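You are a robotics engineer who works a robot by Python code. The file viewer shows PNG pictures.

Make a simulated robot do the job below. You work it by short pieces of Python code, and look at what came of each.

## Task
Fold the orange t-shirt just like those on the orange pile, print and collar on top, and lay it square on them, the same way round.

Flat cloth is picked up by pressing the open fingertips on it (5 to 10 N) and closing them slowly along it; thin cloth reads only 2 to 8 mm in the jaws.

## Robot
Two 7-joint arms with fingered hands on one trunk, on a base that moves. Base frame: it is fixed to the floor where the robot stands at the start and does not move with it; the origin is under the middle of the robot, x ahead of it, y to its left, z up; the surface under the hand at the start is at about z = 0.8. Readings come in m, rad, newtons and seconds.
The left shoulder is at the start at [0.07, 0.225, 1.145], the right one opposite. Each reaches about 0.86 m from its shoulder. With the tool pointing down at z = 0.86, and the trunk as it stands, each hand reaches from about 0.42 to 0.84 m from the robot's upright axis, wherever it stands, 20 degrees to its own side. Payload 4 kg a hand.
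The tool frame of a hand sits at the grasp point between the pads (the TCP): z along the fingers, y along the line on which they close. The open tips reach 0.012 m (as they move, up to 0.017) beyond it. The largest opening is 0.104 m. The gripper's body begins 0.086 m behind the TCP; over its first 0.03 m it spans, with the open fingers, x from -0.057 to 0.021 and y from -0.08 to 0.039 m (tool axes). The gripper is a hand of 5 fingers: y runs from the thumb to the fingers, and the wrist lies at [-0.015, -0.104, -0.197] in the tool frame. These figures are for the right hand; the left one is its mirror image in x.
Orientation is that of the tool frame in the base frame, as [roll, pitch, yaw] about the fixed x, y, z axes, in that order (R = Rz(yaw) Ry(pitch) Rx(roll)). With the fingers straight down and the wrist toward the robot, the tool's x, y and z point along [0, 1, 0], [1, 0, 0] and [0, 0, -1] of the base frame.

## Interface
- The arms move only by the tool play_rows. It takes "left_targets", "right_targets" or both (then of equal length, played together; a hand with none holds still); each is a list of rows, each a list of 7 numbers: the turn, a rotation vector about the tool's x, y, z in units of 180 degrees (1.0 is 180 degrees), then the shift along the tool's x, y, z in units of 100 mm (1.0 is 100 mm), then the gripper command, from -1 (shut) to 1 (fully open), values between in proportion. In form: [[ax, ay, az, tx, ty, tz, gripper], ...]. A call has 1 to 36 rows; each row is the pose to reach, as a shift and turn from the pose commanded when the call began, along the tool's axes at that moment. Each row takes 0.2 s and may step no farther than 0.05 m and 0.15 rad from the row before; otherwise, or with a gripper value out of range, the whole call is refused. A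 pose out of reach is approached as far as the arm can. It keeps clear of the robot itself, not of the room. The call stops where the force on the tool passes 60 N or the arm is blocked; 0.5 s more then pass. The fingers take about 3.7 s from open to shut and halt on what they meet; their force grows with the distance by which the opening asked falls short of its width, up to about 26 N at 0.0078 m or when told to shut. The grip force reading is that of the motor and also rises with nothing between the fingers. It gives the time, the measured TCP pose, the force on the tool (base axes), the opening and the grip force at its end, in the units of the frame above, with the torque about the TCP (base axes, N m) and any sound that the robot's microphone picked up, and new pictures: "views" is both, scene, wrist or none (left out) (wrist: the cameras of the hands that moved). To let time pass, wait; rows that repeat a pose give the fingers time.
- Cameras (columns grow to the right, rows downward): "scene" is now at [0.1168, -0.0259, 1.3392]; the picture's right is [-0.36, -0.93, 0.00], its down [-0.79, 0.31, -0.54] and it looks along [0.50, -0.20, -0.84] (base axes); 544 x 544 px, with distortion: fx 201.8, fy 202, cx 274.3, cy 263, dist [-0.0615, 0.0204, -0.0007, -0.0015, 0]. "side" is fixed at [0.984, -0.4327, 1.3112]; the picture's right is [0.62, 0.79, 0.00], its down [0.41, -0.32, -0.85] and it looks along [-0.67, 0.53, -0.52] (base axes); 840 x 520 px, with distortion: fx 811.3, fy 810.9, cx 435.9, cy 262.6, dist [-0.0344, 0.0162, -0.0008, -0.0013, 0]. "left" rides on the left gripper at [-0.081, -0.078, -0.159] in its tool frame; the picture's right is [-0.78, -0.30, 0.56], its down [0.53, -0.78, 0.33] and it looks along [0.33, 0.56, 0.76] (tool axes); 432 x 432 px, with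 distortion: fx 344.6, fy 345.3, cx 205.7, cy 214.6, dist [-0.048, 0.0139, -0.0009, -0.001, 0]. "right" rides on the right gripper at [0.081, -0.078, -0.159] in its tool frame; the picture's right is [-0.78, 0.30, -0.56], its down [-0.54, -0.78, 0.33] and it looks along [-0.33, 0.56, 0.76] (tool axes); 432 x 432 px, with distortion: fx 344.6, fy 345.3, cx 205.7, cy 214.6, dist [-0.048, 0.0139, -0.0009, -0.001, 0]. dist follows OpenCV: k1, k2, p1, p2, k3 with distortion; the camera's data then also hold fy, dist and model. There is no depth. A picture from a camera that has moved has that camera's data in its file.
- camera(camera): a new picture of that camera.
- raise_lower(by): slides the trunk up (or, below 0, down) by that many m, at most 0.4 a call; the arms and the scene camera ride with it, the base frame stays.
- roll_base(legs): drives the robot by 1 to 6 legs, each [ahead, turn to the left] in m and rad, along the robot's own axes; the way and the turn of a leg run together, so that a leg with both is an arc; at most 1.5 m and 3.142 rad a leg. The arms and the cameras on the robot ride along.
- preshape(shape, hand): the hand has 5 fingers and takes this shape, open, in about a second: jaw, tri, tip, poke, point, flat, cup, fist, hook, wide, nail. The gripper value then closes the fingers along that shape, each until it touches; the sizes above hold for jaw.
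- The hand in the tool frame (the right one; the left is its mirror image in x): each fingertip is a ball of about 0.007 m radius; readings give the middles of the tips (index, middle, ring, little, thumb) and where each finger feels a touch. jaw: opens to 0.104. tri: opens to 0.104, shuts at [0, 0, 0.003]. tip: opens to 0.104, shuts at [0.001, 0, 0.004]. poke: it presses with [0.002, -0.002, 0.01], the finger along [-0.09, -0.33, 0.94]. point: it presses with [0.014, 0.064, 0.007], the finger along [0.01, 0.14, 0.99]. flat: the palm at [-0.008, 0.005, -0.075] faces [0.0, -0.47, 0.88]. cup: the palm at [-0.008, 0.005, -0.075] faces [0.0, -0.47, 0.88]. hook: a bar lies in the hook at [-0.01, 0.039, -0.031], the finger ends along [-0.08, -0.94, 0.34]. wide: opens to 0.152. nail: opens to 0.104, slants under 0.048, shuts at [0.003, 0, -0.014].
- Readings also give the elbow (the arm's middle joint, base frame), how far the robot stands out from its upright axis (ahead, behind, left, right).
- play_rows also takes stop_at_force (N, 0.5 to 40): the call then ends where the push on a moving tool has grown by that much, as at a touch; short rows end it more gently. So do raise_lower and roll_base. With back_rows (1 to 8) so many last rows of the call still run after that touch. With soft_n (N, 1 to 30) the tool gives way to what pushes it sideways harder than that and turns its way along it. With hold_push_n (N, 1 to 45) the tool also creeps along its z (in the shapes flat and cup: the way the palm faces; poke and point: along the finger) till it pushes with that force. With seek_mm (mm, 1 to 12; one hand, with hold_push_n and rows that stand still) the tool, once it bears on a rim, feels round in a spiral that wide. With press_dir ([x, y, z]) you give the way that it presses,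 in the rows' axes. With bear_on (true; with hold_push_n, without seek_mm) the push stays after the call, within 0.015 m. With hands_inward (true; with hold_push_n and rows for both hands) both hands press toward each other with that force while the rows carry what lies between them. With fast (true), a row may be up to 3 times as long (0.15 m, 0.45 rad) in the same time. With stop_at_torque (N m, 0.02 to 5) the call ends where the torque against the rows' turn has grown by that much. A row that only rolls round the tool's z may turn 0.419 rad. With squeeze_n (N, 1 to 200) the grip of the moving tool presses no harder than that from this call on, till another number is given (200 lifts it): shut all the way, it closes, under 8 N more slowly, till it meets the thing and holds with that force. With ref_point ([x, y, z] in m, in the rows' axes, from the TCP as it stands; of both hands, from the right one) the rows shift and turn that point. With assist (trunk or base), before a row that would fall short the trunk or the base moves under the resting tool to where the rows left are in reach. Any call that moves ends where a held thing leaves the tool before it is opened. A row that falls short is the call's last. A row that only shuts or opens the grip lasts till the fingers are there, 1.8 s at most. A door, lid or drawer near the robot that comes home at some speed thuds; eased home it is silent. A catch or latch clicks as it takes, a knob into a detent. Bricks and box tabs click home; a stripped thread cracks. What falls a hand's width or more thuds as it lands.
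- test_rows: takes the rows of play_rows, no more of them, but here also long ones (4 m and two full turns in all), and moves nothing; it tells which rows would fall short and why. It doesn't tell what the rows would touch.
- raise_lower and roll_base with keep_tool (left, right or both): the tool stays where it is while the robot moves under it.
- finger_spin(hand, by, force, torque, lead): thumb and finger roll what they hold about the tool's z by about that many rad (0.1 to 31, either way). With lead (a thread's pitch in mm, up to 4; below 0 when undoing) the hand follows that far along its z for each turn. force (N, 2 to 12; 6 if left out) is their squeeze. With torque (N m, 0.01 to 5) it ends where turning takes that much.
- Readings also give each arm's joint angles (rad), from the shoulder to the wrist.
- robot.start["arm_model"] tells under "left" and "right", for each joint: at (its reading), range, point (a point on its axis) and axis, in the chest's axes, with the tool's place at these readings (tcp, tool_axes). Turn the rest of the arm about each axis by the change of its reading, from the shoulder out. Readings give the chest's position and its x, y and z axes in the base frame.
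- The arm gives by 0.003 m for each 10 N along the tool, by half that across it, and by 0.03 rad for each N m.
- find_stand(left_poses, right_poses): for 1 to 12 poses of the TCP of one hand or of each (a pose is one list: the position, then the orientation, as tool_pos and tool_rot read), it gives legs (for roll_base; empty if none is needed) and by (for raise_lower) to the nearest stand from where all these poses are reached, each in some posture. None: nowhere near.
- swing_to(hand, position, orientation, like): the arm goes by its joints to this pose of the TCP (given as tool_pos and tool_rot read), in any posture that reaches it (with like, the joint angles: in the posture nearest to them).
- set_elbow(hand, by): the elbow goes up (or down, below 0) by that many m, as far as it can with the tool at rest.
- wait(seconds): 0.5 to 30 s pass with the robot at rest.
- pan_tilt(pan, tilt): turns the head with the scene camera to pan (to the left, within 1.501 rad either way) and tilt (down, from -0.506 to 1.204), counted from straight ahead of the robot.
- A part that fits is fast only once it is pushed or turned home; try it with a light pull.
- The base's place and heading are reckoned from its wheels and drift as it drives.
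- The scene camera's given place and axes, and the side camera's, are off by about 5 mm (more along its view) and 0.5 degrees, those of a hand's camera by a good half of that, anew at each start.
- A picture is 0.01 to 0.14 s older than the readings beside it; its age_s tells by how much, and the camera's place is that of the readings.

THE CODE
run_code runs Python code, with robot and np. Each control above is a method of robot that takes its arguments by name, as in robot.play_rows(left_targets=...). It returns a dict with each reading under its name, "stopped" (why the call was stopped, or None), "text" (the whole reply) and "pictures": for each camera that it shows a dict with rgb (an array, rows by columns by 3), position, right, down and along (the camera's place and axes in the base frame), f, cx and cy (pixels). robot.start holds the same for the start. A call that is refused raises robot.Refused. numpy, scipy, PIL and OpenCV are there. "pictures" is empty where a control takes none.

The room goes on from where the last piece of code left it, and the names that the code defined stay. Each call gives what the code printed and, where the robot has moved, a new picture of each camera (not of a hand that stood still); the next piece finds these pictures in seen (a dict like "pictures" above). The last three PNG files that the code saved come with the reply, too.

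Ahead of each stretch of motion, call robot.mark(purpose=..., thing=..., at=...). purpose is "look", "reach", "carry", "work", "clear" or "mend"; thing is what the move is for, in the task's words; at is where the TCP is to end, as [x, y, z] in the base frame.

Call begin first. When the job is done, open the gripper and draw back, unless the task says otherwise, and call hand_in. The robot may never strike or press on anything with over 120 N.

Request:
begin()

```text
The code runs in /workdir/runs/start0.
time_s: 0.0
left_tool_pos: [0.5663, 0.2013, 1.0442]
left_tool_rot: [-3.14, 0.0, 1.572]
left_wrist_force: [0.0, 0.0, 0.0]
left_torque: [0.0, 0.0, 0.0]
left_grip_width: 0.1037
left_grasp_force: 0.1
left_shape: jaw
left_fingertips: [[-0.0065, 0.0576, 0.0029], [0.0117, 0.0589, 0.0039], [0.0275, 0.0599, -0.0003], [0.0429, 0.0574, -0.019], [-0.0004, -0.0595, 0.002]]
left_joint angles: [1.316, 0.775, -0.923, 1.904, 0.986, -1.696, 0.887]
left_elbow: [0.312, 0.445, 1.094]
right_tool_pos: [0.4437, -0.249, 1.0507]
right_tool_rot: [3.14, 0.0, 1.571]
right_wrist_force: [0.0, 0.0, 0.0]
right_torque: [0.0, 0.0, 0.0]
right_grip_width: 0.1037
right_grasp_force: 0.0
right_shape: jaw
right_fingertips: [[0.006, 0.058, 0.0027], [-0.0107, 0.0595, 0.004], [-0.0282, 0.0585, 0.0003], [-0.0432, 0.0568, -0.0186], [0.0, -0.0595, 0.0018]]
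right_joint angles: [1.306, 1.145, -0.855, 2.328, 1.225, -1.693, 1.031]
right_elbow: [0.218, -0.519, 1.118]
trunk travel left (down, up): [-0.64, 0.3]
robot x, y, heading: [-0.0015, -0.0011, -0.003]
stands out: [0.64, 0.27, 0.52, 0.59]
chest position: [0.0002, -0.0, 1.1446]
chest axes: [[1.0, 0.0, -0.0002], [0.0, 1.0, 0.0], [0.0002, 0.0, 1.0]]
head pan, tilt: [-0.372, 1.002]
at 0 s; pictures: scene, right, left, side
```

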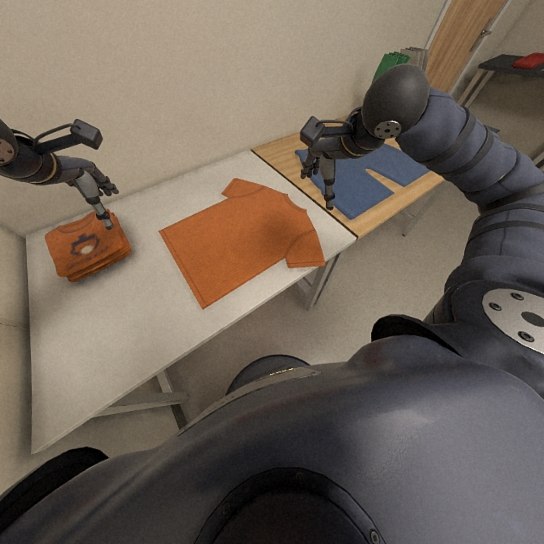

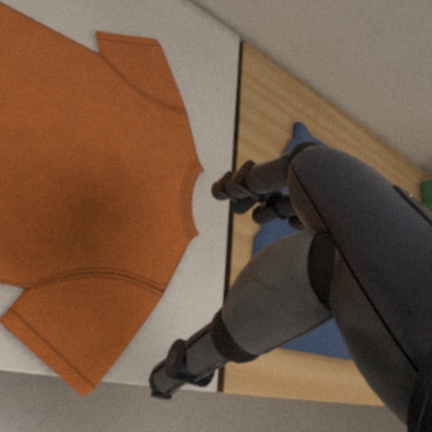

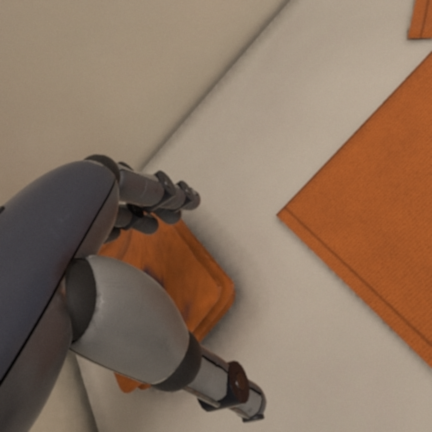

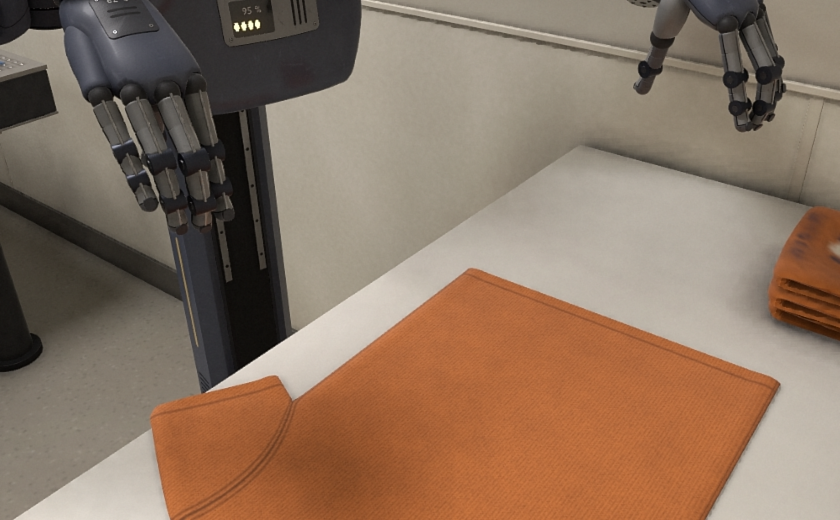

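```python
import numpy as np, cv2
from PIL import Image
S=robot.start
print(S.keys())
for k,p in S['pictures'].items():
    print(k,{a:b for a,b in p.items() if a!='rgb'})
print(S['arm_model'])
def save(img,name,scale=1,crop=None):
    if crop is not None:
        x0,y0,x1,y1=crop; img=img[y0:y1,x0:x1]
    if scale!=1: img=cv2.resize(img,None,fx=scale,fy=scale,interpolation=cv2.INTER_CUBIC)
    Image.fromarray(img).save(name)
save(S['pictures']['scene']['rgb'],'a.png',8,(30,195,150,295))
save(S['pictures']['scene']['rgb'],'b.png',5,(145,160,345,320))
save(S['pictures']['side']['rgb'],'c.png',6,(720,180,840,360))
```

```text
dict_keys(['stopped', 'text', 'time_s', 'left_tool_pos', 'left_tool_rot', 'left_wrist_force', 'left_torque', 'left_grip_width', 'left_grasp_force', 'left_shape', 'left_fingertips', 'left_joint angles', 'left_elbow', 'right_tool_pos', 'right_tool_rot', 'right_wrist_force', 'right_torque', 'right_grip_width', 'right_grasp_force', 'right_shape', 'right_fingertips', 'right_joint angles', 'right_elbow', 'trunk travel left (down, up)', 'robot x, y, heading', 'stands out', 'chest position', 'chest axes', 'head pan, tilt', 'pictures', 'arm_model'])
scene {'position': array([ 0.1168, -0.0259,  1.3392]), 'right': array([-0.3632, -0.9317,  0.    ]), 'down': array([-0.7853,  0.3061, -0.5381]), 'along': array([ 0.5014, -0.1954, -0.8429]), 'f': 201.8, 'cx': 274.3, 'cy': 263.0, 'fy': 202.0, 'dist': array([-0.0615,  0.0204, -0.0007, -0.0015,  0.    ]), 'model': 'radial', 'age_s': 0.053}
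right {'position': array([ 0.3638, -0.1685,  1.2106]), 'right': array([ 0.2946, -0.7753,  0.5586]), 'down': array([-0.7757, -0.5354, -0.3339]), 'along': array([ 0.558 , -0.3349, -0.7592]), 'f': 344.6, 'cx': 205.7, 'cy': 214.6, 'fy': 345.3, 'dist': array([-0.048 ,  0.0139, -0.0009, -0.001 ,  0.    ]), 'model': 'radial', 'age_s': 0.043}
left {'position': array([0.4893, 0.1199, 1.2045]), 'right': array([-0.2957, -0.7771, -0.5556]), 'down': array([-0.778 ,  0.5334, -0.332 ]), 'along': array([ 0.5543,  0.3341, -0.7624]), 'f': 344.6, 'cx': 205.7, 'cy': 214.6, 'fy': 345.3, 'dist': array([-0.048 ,  0.0139, -0.0009, -0.001 ,  0.    ]), 'model': 'radial', 'age_s': 0.036}
side {'position': array([ 0.984 , -0.4327,  1.3112]), 'right': array([0.6173, 0.7867, 0.    ]), 'down': array([ 0.4082, -0.3203, -0.8549]), 'along': array([-0.6725,  0.5278, -0.5188]), 'f': 811.3, 'cx': 435.9, 'cy': 262.6, 'fy': 810.9, 'dist': array([-0.0344,  0.0162, -0.0008, -0.0013,  0.    ]), 'model': 'radial', 'age_s': 0.104}
{'left': {'at': [1.31615, 0.77528, -0.9231, 1.9045, 0.98541, -1.69716, 0.88593], 'range': [[-1.15192, 2.96706], [-0.40143, 2.56563], [-2.56563, 2.56563], [0.03491, 2.51327], [-2.86234, 2.86234], [-2.00713, 2.00713], [-3.00197, 3.00197]], 'point': [[0.0698, 0.155, 0.0001], [0.0698, 0.225, 0.0001], [0.1382, 0.2943, -0.0177], [0.3118, 0.4446, -0.0504], [0.3718, 0.378, -0.0035], [0.4619, 0.2162, 0.0972], [0.4949, 0.2163, 0.0532]], 'axis': [[0.0, -1.0, 0.0], [0.2517, 0.0, 0.9678], [-0.6912, -0.6999, 0.1798], [0.2079, -0.4309, -0.8781], [-0.4275, 0.7674, -0.4778], [-0.6184, -0.6338, -0.4646], [-0.6002, -0.0006, 0.7998]], 'slides': [False, False, False, False, False, False, False], 'tcp': [0.566, 0.2013, -0.1002], 'tool_axes': [[-0.0016, 1.0, -0.0005], [1.0, 0.0016, -0.002], [-0.002, -0.0005, -1.0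]]}, 'right': {'at': [1.30551, 1.14441, -0.85434, 2.32879, 1.22574, -1.69297, 1.03184], 'range': [[-1.15192, 2.96706], [-0.40143, 2.56563], [-2.56563, 2.56563], [0.03491, 2.51327], [-2.86234, 2.86234], [-2.00713, 2.00713], [-3.00197, 3.00197]], 'point': [[0.0698, -0.155, 0.0001], [0.0698, -0.225, 0.0001], [0.1093, -0.3151, -0.0106], [0.2182, -0.5192, -0.0266], [0.2684, -0.4436, 0.0181], [0.3384, -0.2639, 0.1033], [0.3716, -0.2639, 0.0595]], 'axis': [[0.0, -1.0, 0.0], [-0.2621, 0.0, -0.965], [0.3991, -0.9105, -0.1084], [-0.3793, -0.2716, 0.8845], [0.3319, 0.8524, 0.404], [0.6844, -0.5123, 0.5187], [0.6039, -0.0003, -0.7971]], 'slides': [False, False, False, False, False, False, False], 'tcp': [0.4433, -0.249, -0.0937], 'tool_axes': [[-0.0007, 1.0, -0.0009], [1.0, 0.0007, 0.0026], [0.0026, -0.0009, -1.0]]}}
at 0 s; pictures: a.png, b.png, c.png
```

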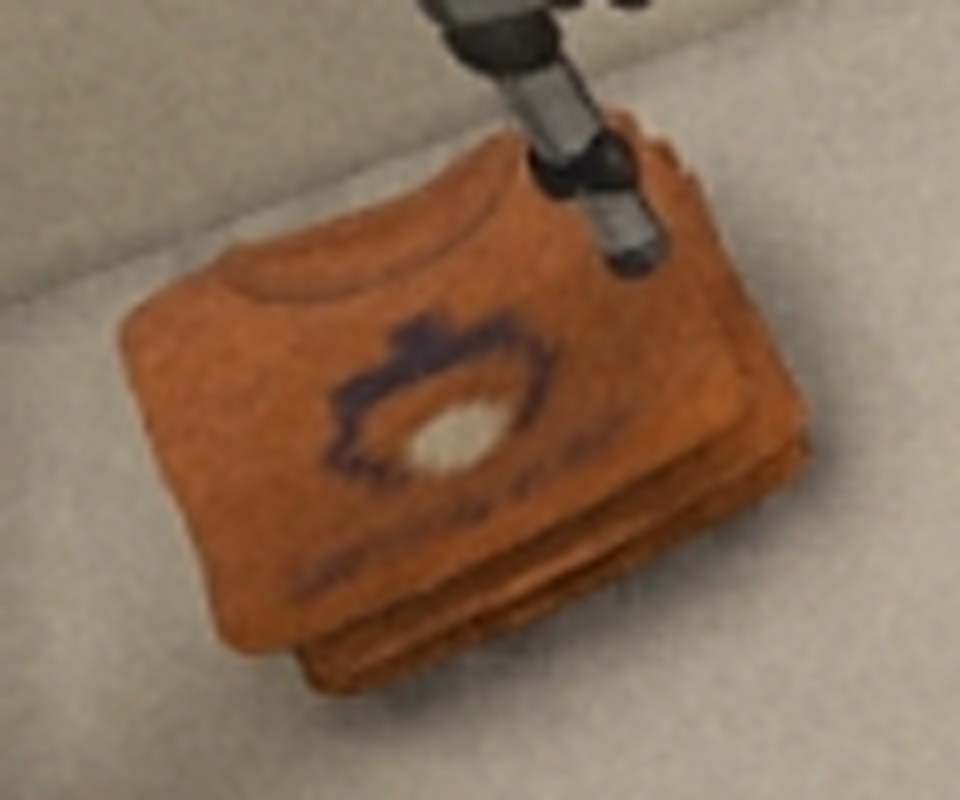

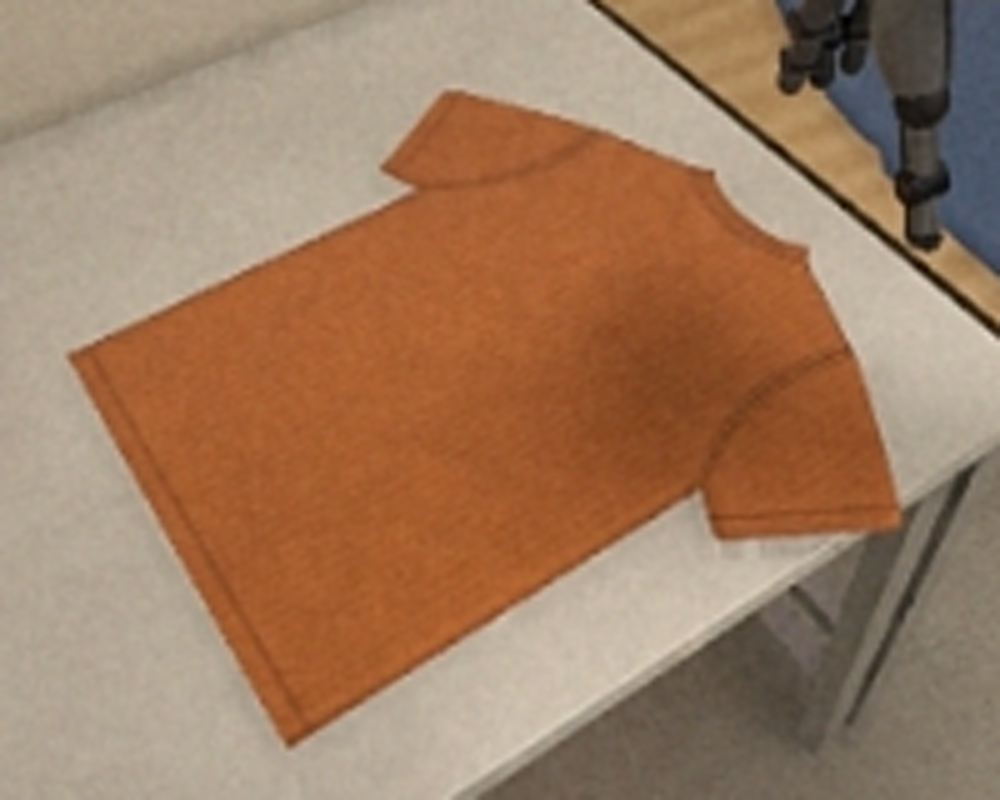

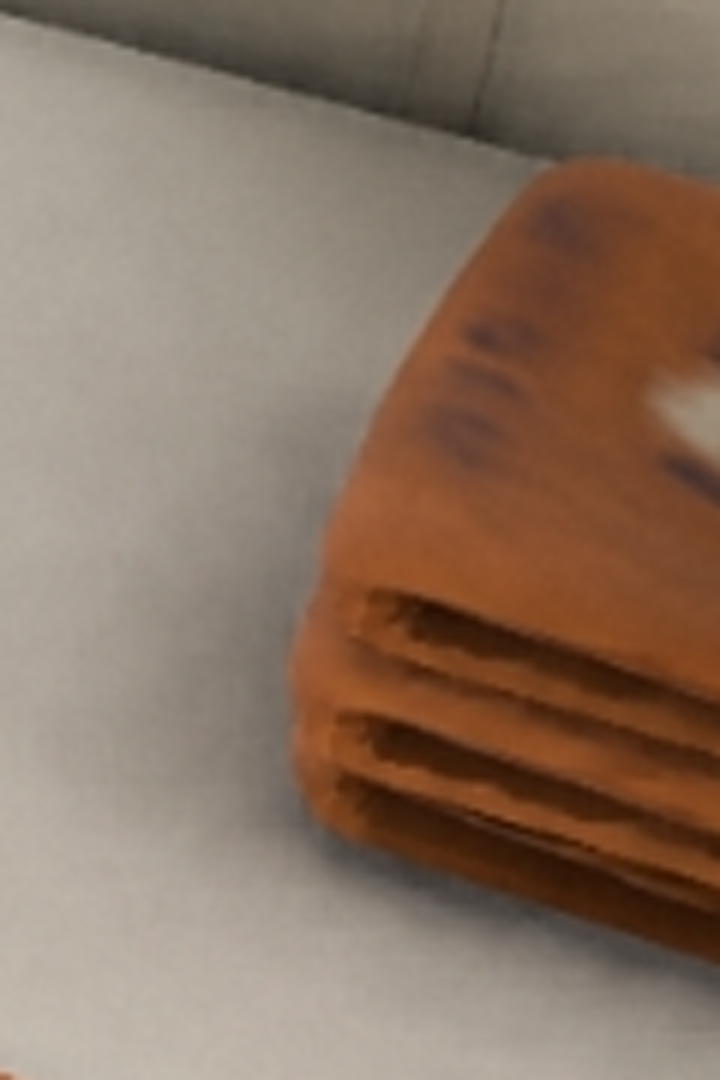

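```python
def camR(p): 
    R=np.array([p['right'],p['down'],p['along']],float)
    u,s,vt=np.linalg.svd(R); return u@vt
def K(p): return np.array([[p['f'],0,p['cx']],[0,p.get('fy',p['f']),p['cy']],[0,0,1.]])
def proj(p,X):
    X=np.asarray(X,float).reshape(-1,3)
    c=(X-p['position'])@camR(p).T
    x=c[:,0]/c[:,2];y=c[:,1]/c[:,2]
    k1,k2,p1,p2,k3=p['dist']; r2=x*x+y*y
    d=1+k1*r2+k2*r2**2+k3*r2**3
    xd=x*d+2*p1*x*y+p2*(r2+2*x*x); yd=y*d+p1*(r2+2*y*y)+2*p2*x*y
    uv=np.stack([xd*p['f']+p['cx'],yd*p.get('fy',p['f'])+p['cy']],1)
    uv[c[:,2]<=0]=-1e4
    return uv
def ray(p,uv):
    n=cv2.undistortPointsIter(np.array(uv,float).reshape(1,1,2),K(p),np.array(p['dist'],float),None,None,(3,100,1e-9)).ravel()
    d=camR(p).T@np.array([n[0],n[1],1]); return d/np.linalg.norm(d)
def hit(p,uv,z):
    d=ray(p,uv); return p['position']+d*(z-p['position'][2])/d[2]
def tri(*obs):
    A=np.zeros((3,3));b=np.zeros(3)
    for p,uv in obs:
        d=ray(p,uv);M=np.eye(3)-np.outer(d,d);A+=M;b+=M@p['position']
    X=np.linalg.solve(A,b)
    res=[np.linalg.norm(np.cross(X-p['position'],ray(p,uv))) for p,uv in obs]
    return X.round(4),np.round(res,4)
def ortho(p,z,xr=(0.2,0.95),yr=(-0.45,0.65),res=0.001,grid=True,name=None):
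    xs=np.arange(xr[1],xr[0],-res); ys=np.arange(yr[1],yr[0],-res)
    Y,X=np.meshgrid(ys,xs)
    uv=proj(p,np.stack([X.ravel(),Y.ravel(),np.full(X.size,z)],1)).astype(np.float32)
    im=cv2.remap(p['rgb'],uv[:,0].reshape(X.shape),uv[:,1].reshape(X.shape),cv2.INTER_CUBIC)
    im=np.ascontiguousarray(im)
    if grid:
        ov=im.copy()
        for gx in np.arange(np.ceil(xr[0]*20)/20,xr[1],0.05):
            r=int(round((xr[1]-gx)/res)); cv2.line(ov,(0,r),(im.shape[1],r),(0,255,255),1)
            cv2.putText(im,'%.2f'%gx,(2,r-2),0,0.4,(255,255,0),1);cv2.putText(ov,'%.2f'%gx,(2,r-2),0,0.4,(255,255,0),1)
        for gy in np.arange(np.ceil(yr[0]*20)/20,yr[1],0.05):
            c=int(round((yr[1]-gy)/res)); cv2.line(ov,(c,0),(c,im.shape[0]),(0,255,255),1)
            cv2.putText(im,'%.2f'%gy,(c+2,12),0,0.4,(255,255,0),1);cv2.putText(ov,'%.2f'%gy,(c+2,12),0,0.4,(255,255,0),1)
        im=cv2.addWeighted(im,0.75,ov,0.25,0)
    if name: Image.fromarray(im).save(name)
    return im
P=S['pictures']
sc,sd,L,Rr=P['scene'],P['side'],P['left'],P['right']
print('hem far',tri((sc,(158.6,231)),(sd,(780,383)),(L,(277,214))))
print('hem near',tri((sc,(203,309)),(sd,(470,268))))
print('sleeve near low',tri((sc,(288.6,267.6)),(sd,(276,376)),(Rr,(0,319))))
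print('sleeve near up',tri((sc,(324.6,265.6)),(sd,(151,412)),(Rr,(86,395))))
print('sleeve far low',tri((sc,(221.3,193.6)),(L,(407,38)),(Rr,(96,32))))
ortho(sc,0.8,name='a.png');ortho(sd,0.8,name='b.png')
a=ortho(L,0.8);b=ortho(Rr,0.8)
m=a.copy(); m[:,650:]=b[:,650:]; Image.fromarray(m).save('c.png')
```

```text
hem far (array([0.7137, 0.1939, 0.8072]), array([0.0092, 0.0061, 0.0039]))
hem near (array([0.3678, 0.0939, 0.8089]), array([0.0068, 0.0068]))
sleeve near low (array([ 0.4059, -0.1793,  0.81  ]), array([0.0069, 0.0035, 0.0046]))
sleeve near up (array([ 0.3741, -0.2922,  0.8034]), array([0.0051, 0.0027, 0.0045]))
sleeve far low (array([ 0.8338, -0.0639,  0.8007]), array([0.0073, 0.0032, 0.0048]))
at 0 s; pictures: a.png, b.png, c.png
```

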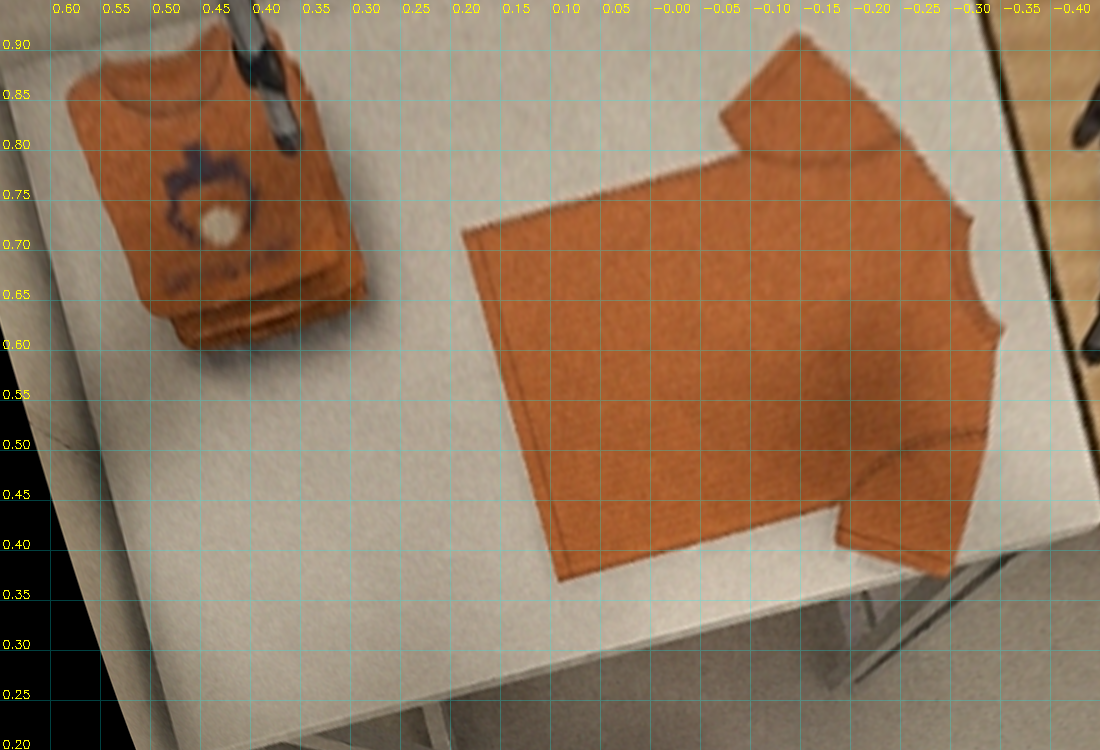

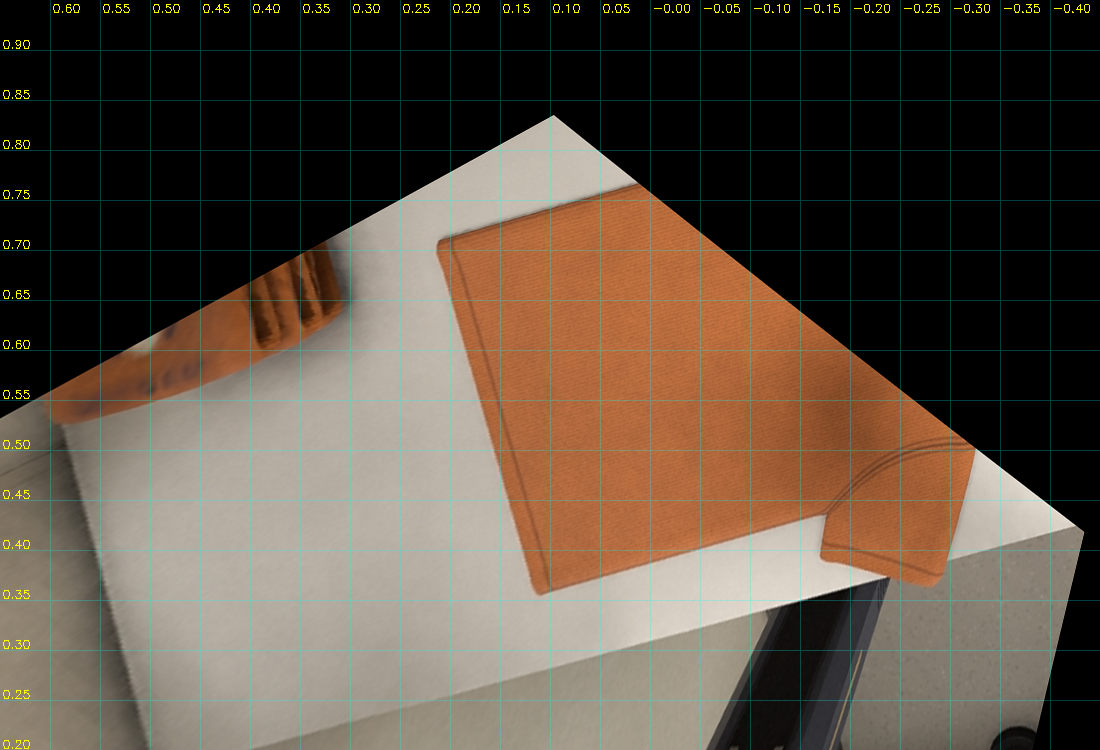

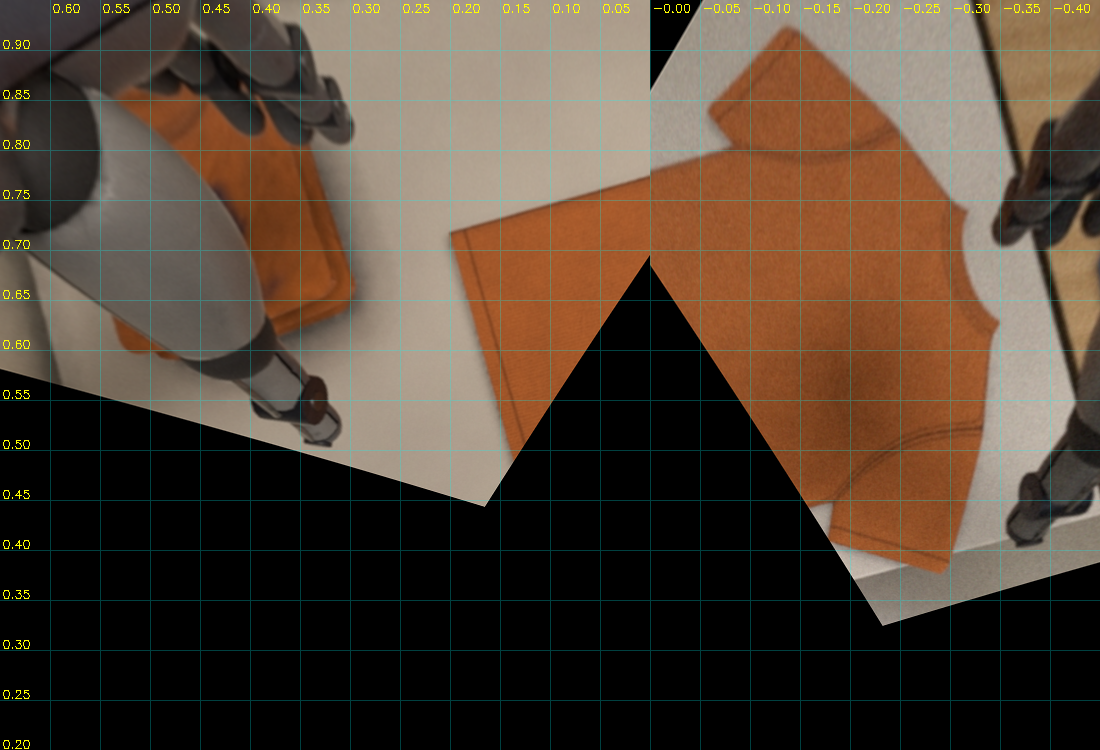

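```python
def avg(cam,n=8):
    ims=[]
    for i in range(n):
        r=robot.camera(camera=cam); p=r['pictures'][cam]; ims.append(p['rgb'].astype(np.float32))
    p=dict(p); p['rgb']=np.clip(np.mean(ims,0),0,255).astype(np.uint8); return p
A0={c:avg(c,8) for c in ['scene','side','left','right']}
def gam(im,g=0.7): return (255*(im/255.)**g).astype(np.uint8)
save(gam(A0['scene']['rgb']),'a.png',9,(35,200,145,290))
save(gam(A0['left']['rgb']),'b.png',5,(90,190,270,410))
save(gam(A0['side']['rgb'],0.6),'c.png',8,(750,195,840,345))
print(tri((sc,(59.4,276.9)),(sd,(812,208))))
print(tri((sc,(123.5,246.3)),(sd,(775,278)),(L,(223,290))))
```

```text
(array([0.5842, 0.4504, 0.8601]), array([0.0069, 0.0069]))
(array([0.6395, 0.2844, 0.8538]), array([0.0087, 0.0066, 0.0026]))
at 0 s; pictures: a.png, b.png, c.png
```

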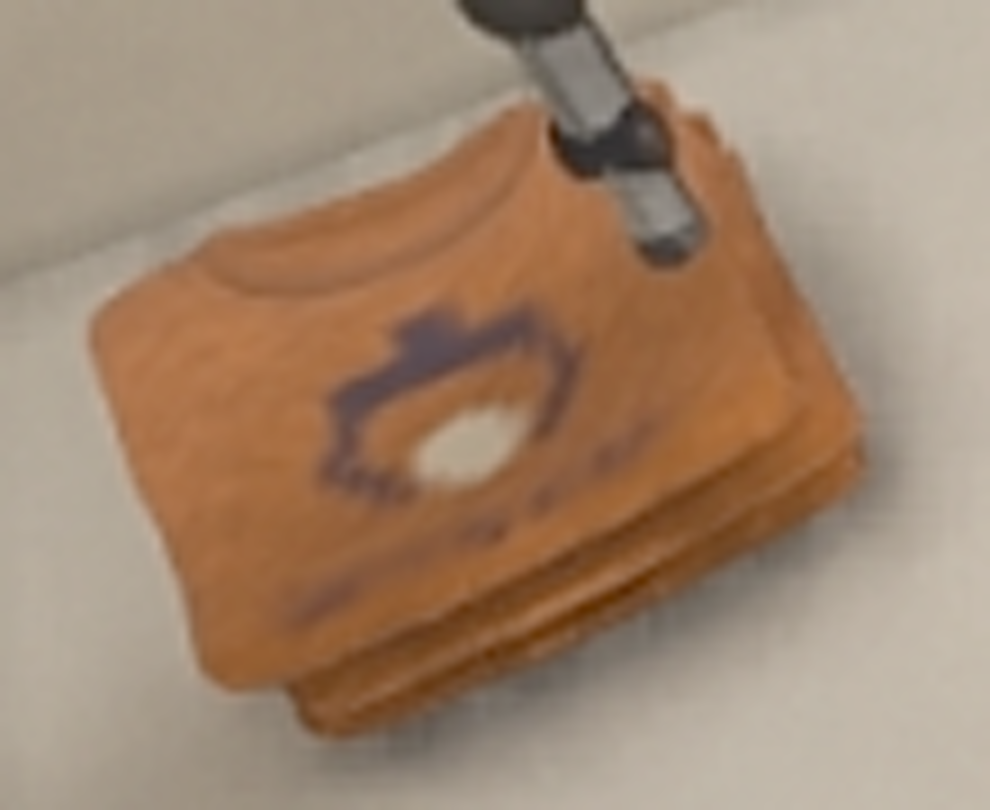

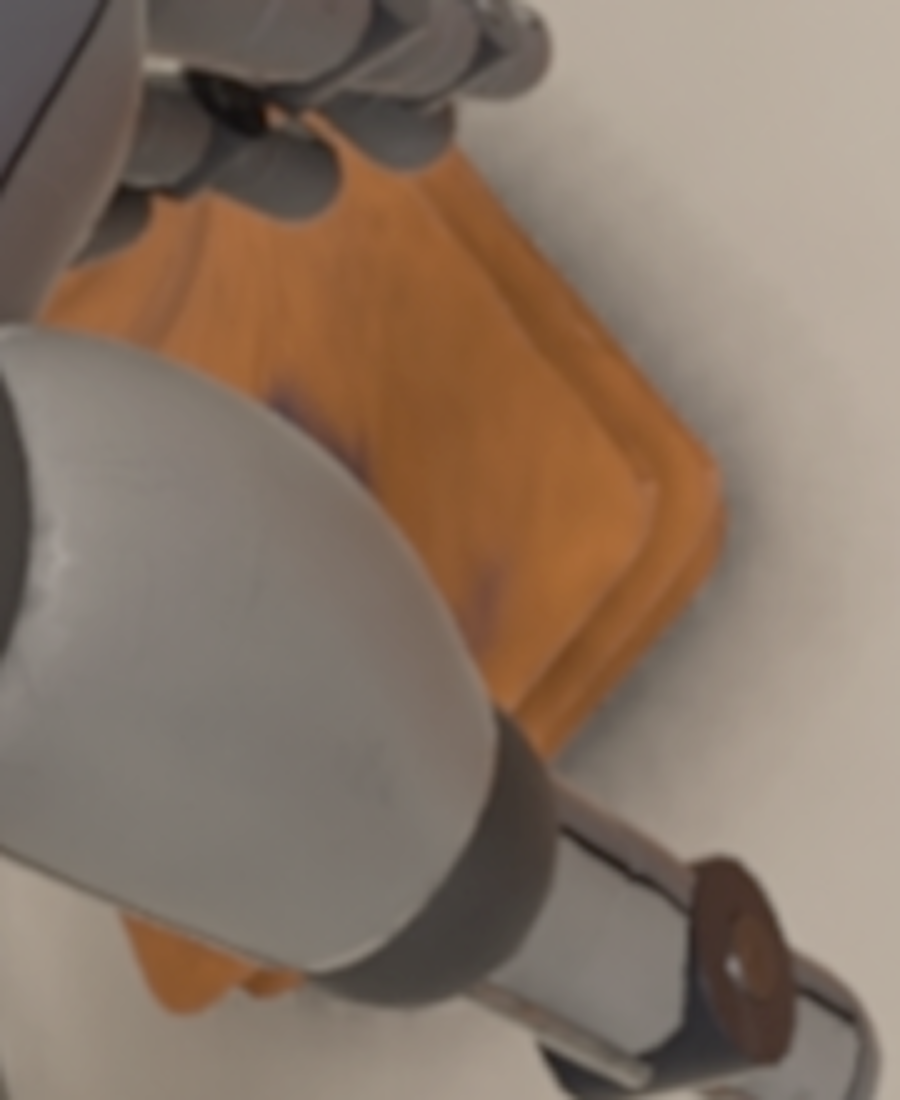

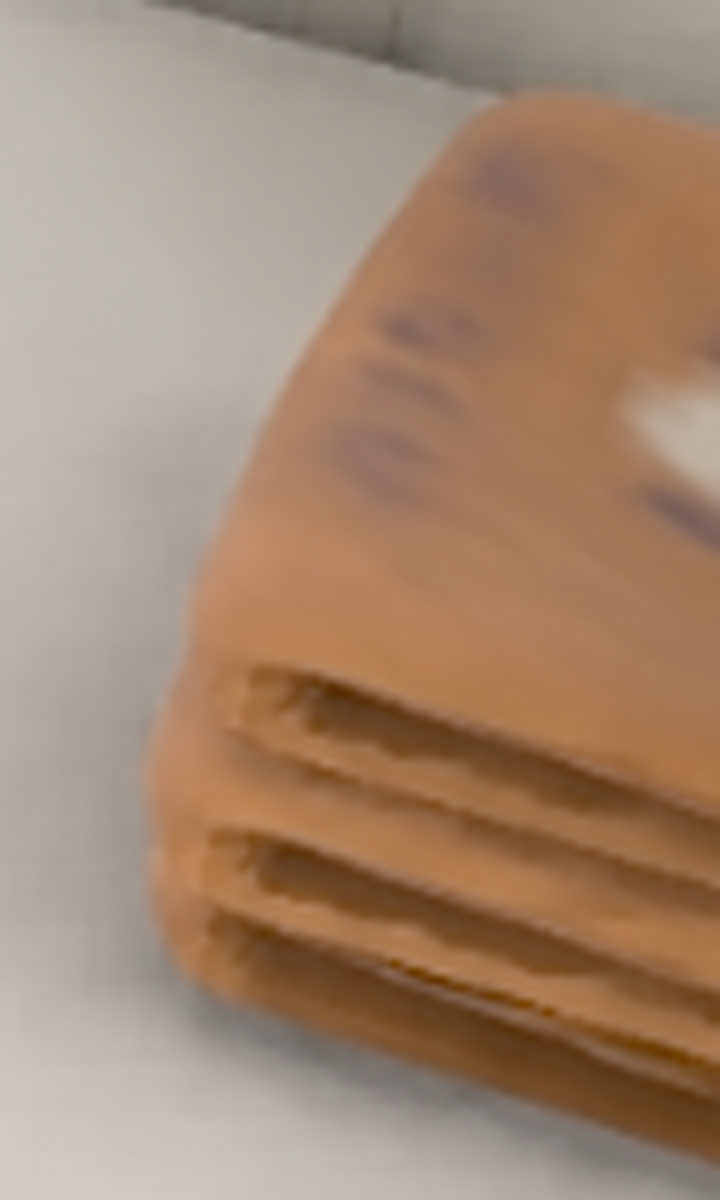

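```python
from scipy.optimize import least_squares
from scipy.spatial.transform import Rotation as Rot
def mask(im):
    im=im.astype(np.float32)+1
    return (im[...,0]-im[...,2])/(im[...,0]+im[...,2])
# zoomed corner crops to read pixels
pts={'hemF':{'scene':(158.6,231),'side':(780,383),'left':(277,214)},
 'hemN':{'scene':(203,309),'side':(470,268)},
 'slNl':{'scene':(288.6,267.6),'side':(276,376),'right':(0,319)},
 'slNu':{'scene':(324.6,265.6),'side':(151,412),'right':(86,395)},
 'slFl':{'scene':(221.3,193.6),'left':(407,38),'right':(96,32)},
 'slFu':{'scene':(235,178),'right':(158,39)},
 'pitN':{'scene':(285,258),'side':(293,402),'right':(24,288)},
 'neckF':{'scene':(287.5,194),'right':(203,169)},
 'neckN':{'scene':(306.5,209.5),'right':(198,236)},
 'tabNL':{'scene':(31,454),'side':(583,145)},
 'tabFR':{'scene':(251,150),'right':(240,41)},
 'tabNR':{'scene':(356,238),'right':(217,391)}}
tiles=[]
for n,o in pts.items():
    for c,uv in o.items():
        im=A0[c]['rgb']; h=10
        t=cv2.getRectSubPix(im,(2*h+1,2*h+1),(float(uv[0]),float(uv[1])))
        t=cv2.resize(t,None,fx=8,fy=8,interpolation=cv2.INTER_CUBIC)
        cv2.drawMarker(t,(84,84),(0,255,0),cv2.MARKER_CROSS,10,1); cv2.putText(t,n+' '+c,(2,12),0,0.45,(0,0,255),1)
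        tiles.append(t)
while len(tiles)%7: tiles.append(np.zeros_like(tiles[0]))
Image.fromarray(np.vstack([np.hstack(tiles[i:i+7]) for i in range(0,len(tiles),7)])).save('a.png')
```

```text
at 0 s; pictures: a.png
```

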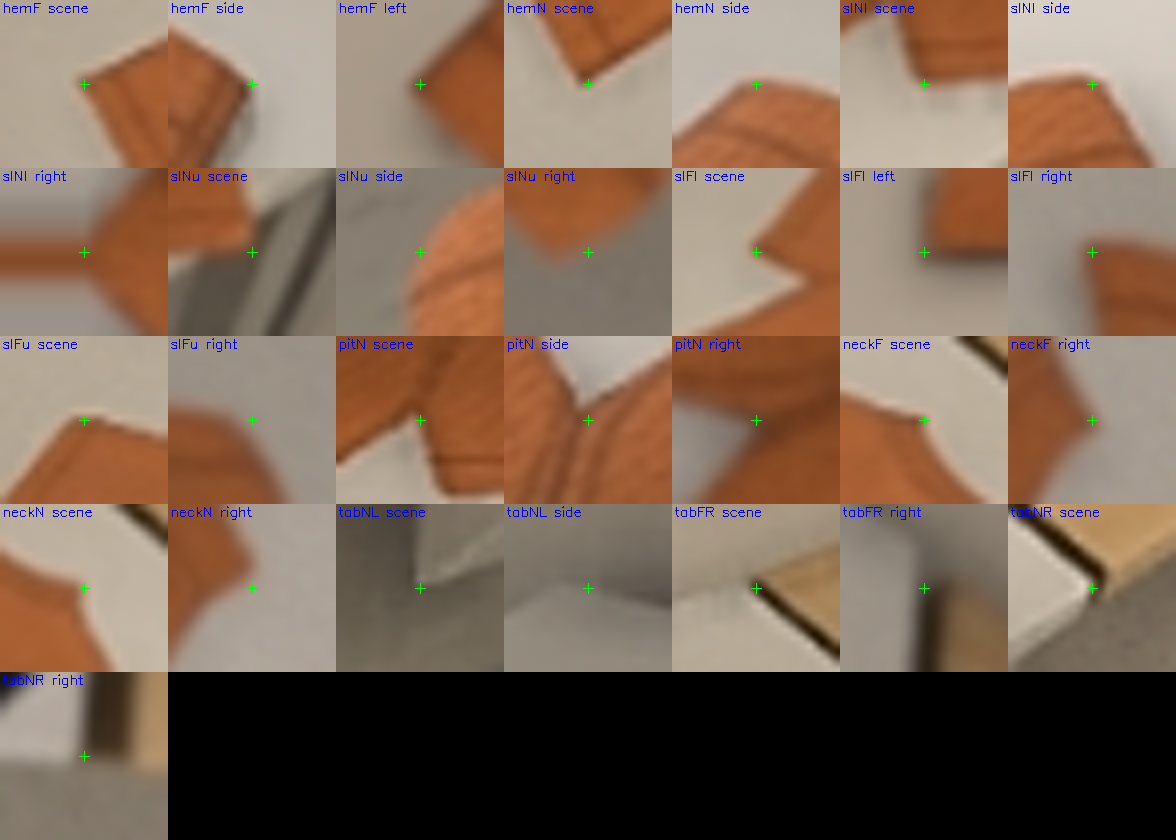

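```python
pts={'hemF':{'scene':(158.0,230.6),'side':(780,383),'left':(276,214)},
 'hemN':{'scene':(202.8,309),'side':(469.5,267.2)},
 'slNl':{'scene':(288.2,267.3),'side':(276.8,374.6),'right':(0,319)},
 'slNu':{'scene':(324.7,264.9),'side':(149.5,413),'right':(82.3,396.5)},
 'slFl':{'scene':(221.0,193.3),'left':(407.3,38.6),'right':(95.3,30.6)},
 'slFu':{'scene':(234,177.3),'right':(156,38.5)},
 'pitN':{'scene':(284.5,257.2),'side':(292.5,401),'right':(24,288)},
 'neckF':{'scene':(287.5,194),'right':(204.6,169.3)},
 'neckN':{'scene':(306.2,209.8),'right':(198.6,233.5)},
 'tabNL':{'scene':(31,453.5),'side':(580.5,144.2)},
 'tabFR':{'scene':(250,150.3),'right':(239,41)},
 'tabNR':{'scene':(356,238),'right':(217,391.6)}}
cams=['scene','side','left','right']; sig={'scene':(0.005,0.009),'side':(0.005,0.009),'left':(0.003,0.005),'right':(0.003,0.005)}
def corr(p,d):
    # d: shift and rotation in the camera's own axes
    R=camR(p); q=dict(p); q['position']=p['position']+R.T@d[:3]
    R2=Rot.from_rotvec(d[3:]).as_matrix()@R
    q['right'],q['down'],q['along']=R2; return q
names=list(pts)
def resid(x):
    r=[];C={}
    for i,c in enumerate(cams):
        d=x[6*i:6*i+6]; C[c]=corr(A0[c],d); r+=list(d[:3]/sig[c][0])+list(d[3:]/sig[c][1])
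    zt=x[24]; r.append((zt-0.8)/0.01)
    for j,n in enumerate(names):
        X=[x[25+2*j],x[26+2*j],zt+(0 if n.startswith('tab') else 0.003)]
        for c,uv in pts[n].items(): r+=list((proj(C[c],X)[0]-uv)/({'scene':0.5,'side':1.5}.get(c,0.8)))
    return np.array(r)
x0=np.r_[np.zeros(24),0.8,np.concatenate([hit(A0['scene'],pts[n]['scene'],0.8)[:2] for n in names])]
sol=least_squares(resid,x0); x=sol.x
print('cost',sol.cost,'zt',x[24]); CD={c:x[6*i:6*i+6] for i,c in enumerate(cams)}
for c in cams: print(c,CD[c].round(4))
W={n:x[25+2*j:27+2*j] for j,n in enumerate(names)}
e=W['tabNL']-W['tabNR']; print('table ang',np.degrees(np.arctan2(-e[0],e[1])))
e=W['hemF']-W['hemN']; print('hem ang',np.degrees(np.arctan2(e[1],e[0])),np.linalg.norm(e))
e=(W['hemF']+W['hemN']-W['neckF']-W['neckN'])/2; TH=np.arctan2(-e[0],e[1]); print('axis ang',np.degrees(TH),np.linalg.norm(e))
U=np.array([np.cos(TH),np.sin(TH),0]);V=np.array([-np.sin(TH),np.cos(TH),0]);Z=np.array([0,0,1.])
def T2B(u,v,z): return u*U+v*V+z*Z
def B2T(p): p=np.array(list(p)+[0]*(3-len(p)),float); return np.array([p@U,p@V,p[2]])
for n in names: print(n,W[n].round(4),B2T(W[n]).round(4)[:2])
def fix(p,c): return corr(p,CD[c])
def orthoT(p,z,ur=(0.22,1.05),vr=(-0.62,0.45),res=0.001,name=None,step=0.05,al=0.2):
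    us=np.arange(ur[1],ur[0],-res); vs=np.arange(vr[1],vr[0],-res)
    Vv,Uu=np.meshgrid(vs,us)
    X=Uu.reshape(-1,1)*U+Vv.reshape(-1,1)*V+z*Z
    uv=proj(p,X).astype(np.float32)
    im=np.ascontiguousarray(cv2.remap(p['rgb'],uv[:,0].reshape(Uu.shape),uv[:,1].reshape(Uu.shape),cv2.INTER_CUBIC))
    ov=im.copy()
    for g in np.arange(np.ceil(ur[0]/step)*step,ur[1],step):
        r=int(round((ur[1]-g)/res)); cv2.line(ov,(0,r),(im.shape[1],r),(0,255,255),1)
        for q in (im,ov): cv2.putText(q,'%.2f'%g,(2,r-2),0,0.4,(0,0,255),1)
    for g in np.arange(np.ceil(vr[0]/step)*step,vr[1],step):
        c=int(round((vr[1]-g)/res)); cv2.line(ov,(c,0),(c,im.shape[0]),(0,255,255),1)
        for q in (im,ov): cv2.putText(q,'%.2f'%g,(c+2,12),0,0.4,(0,0,255),1)
    im=cv2.addWeighted(im,1-al,ov,al,0)
    if name: Image.fromarray(im).save(name)
    return im
F0={c:fix(A0[c],c) for c in cams}
print(tri((F0['scene'],(59.4,276.9)),(F0['side'],(812,208))))
print(tri((F0['scene'],(123.5,246.3)),(F0['side'],(775,278)),(F0['left'],(221,290))))
print('print dot',tri((F0['scene'],(35+472/9-0.5,200+447/9-0.5)),(F0['side'],(842,250))))
orthoT(F0['scene'],0.803,name='a.png')
a=orthoT(F0['scene'],0.855,(0.6,1.0),(0.02,0.36),0.0007);b=orthoT(F0['left'],0.855,(0.6,1.0),(0.02,0.36),0.0007);c=orthoT(F0['side'],0.855,(0.6,1.0),(0.02,0.36),0.0007)
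Image.fromarray(np.hstack([a,b,c])).save('b.png')
```

```text
cost 19.105870512468563 zt 0.8015225328521601
scene [-0.008  -0.0041 -0.0068  0.0044 -0.0024  0.0062]
side [-0.      0.0022  0.0019  0.0036  0.0015 -0.0037]
left [ 0.001  -0.001   0.0001 -0.0007 -0.0011  0.0025]
right [-0.0002  0.0024  0.001   0.      0.0008  0.0008]
table ang 14.805176175216525
hem ang 15.938527713406808 0.3615893012697953
axis ang 15.814824843625502 0.49853691153241536
hemF [0.7158 0.1971] [ 0.7424 -0.0055]
hemN [0.3681 0.0978] [ 0.3808 -0.0063]
slNl [ 0.4086 -0.1792] [ 0.3443 -0.2838]
slNu [ 0.3748 -0.2914] [ 0.2812 -0.3825]
slFl [ 0.8305 -0.0604] [ 0.7826 -0.2844]
slFu [ 0.9161 -0.1374] [ 0.844  -0.3819]
pitN [ 0.446  -0.1828] [ 0.3793 -0.2974]
neckF [ 0.7329 -0.3168] [ 0.6188 -0.5046]
neckN [ 0.6227 -0.3477] [ 0.5044 -0.5042]
tabNL [0.1893 0.4783] [0.3125 0.4086]
tabFR [ 1.1107 -0.2744] [ 0.9939 -0.5667]
tabNR [ 0.4357 -0.4539] [ 0.2955 -0.5555]
(array([0.5837, 0.4582, 0.8546]), array([0.0002, 0.0002]))
(array([0.6411, 0.2887, 0.8497]), array([0.0017, 0.0007, 0.0014]))
print dot (array([0.6598, 0.3902, 0.8571]), array([0.0013, 0.0013]))
at 0 s; pictures: a.png, b.png
```

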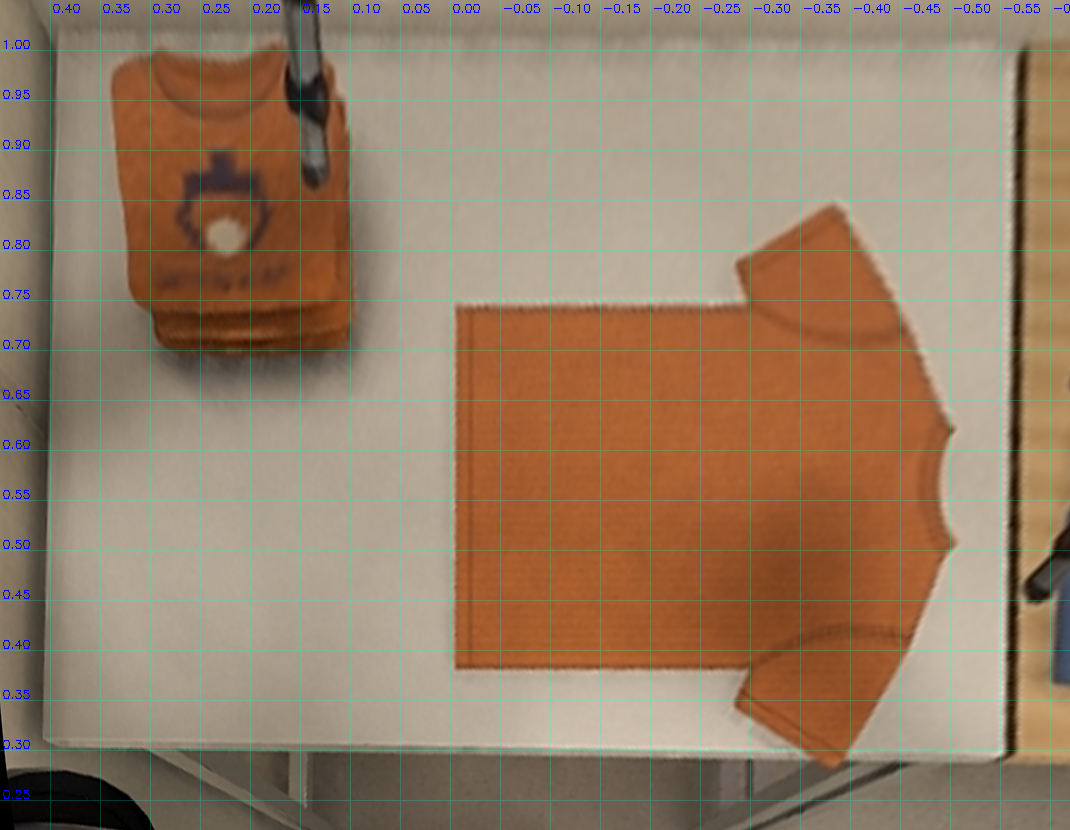

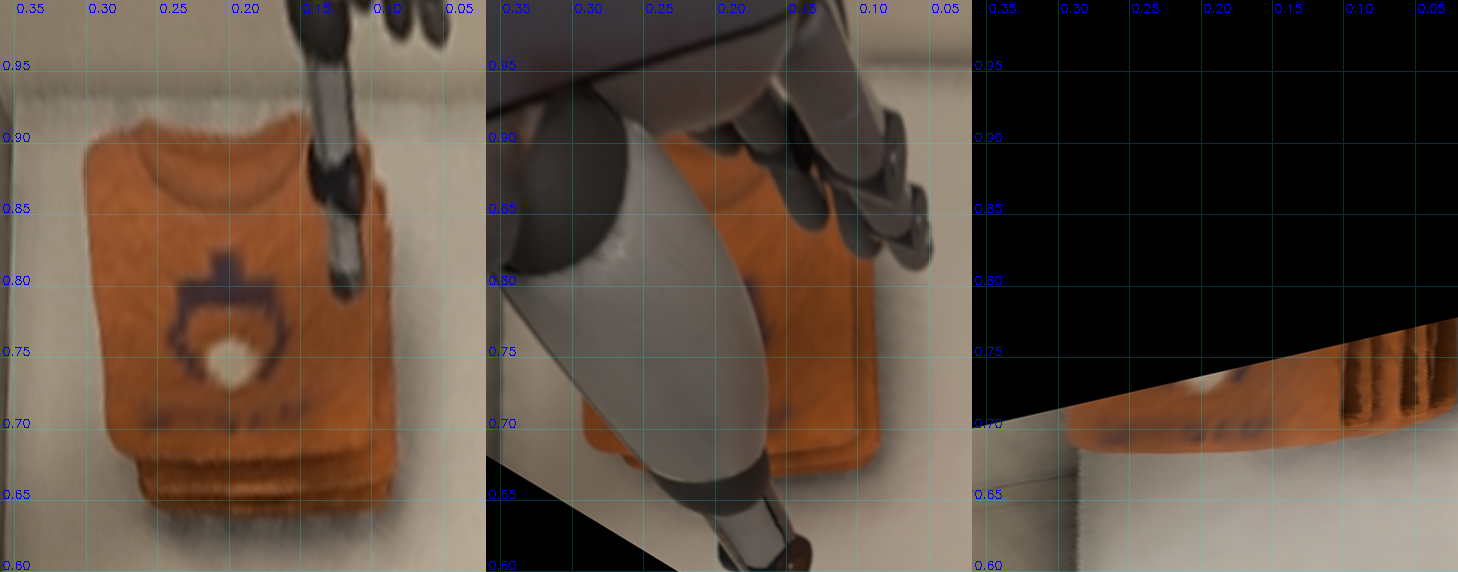

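```python
save(gam(A0['side']['rgb'],0.6),'a.png',2)
save(gam(A0['scene']['rgb'],0.6),'b.png',3,(0,130,460,480))
sdF=F0['side'];scF=F0['scene']
for uv in [(5,222),(100,268),(170,302)]: print('floor line',B2T(hit(sdF,uv,0.0)).round(3))
```

```text
floor line [-1.78   0.401  0.   ]
floor line [-1.254  0.413  0.   ]
floor line [-0.927  0.421  0.   ]
at 0 s; pictures: a.png, b.png
```

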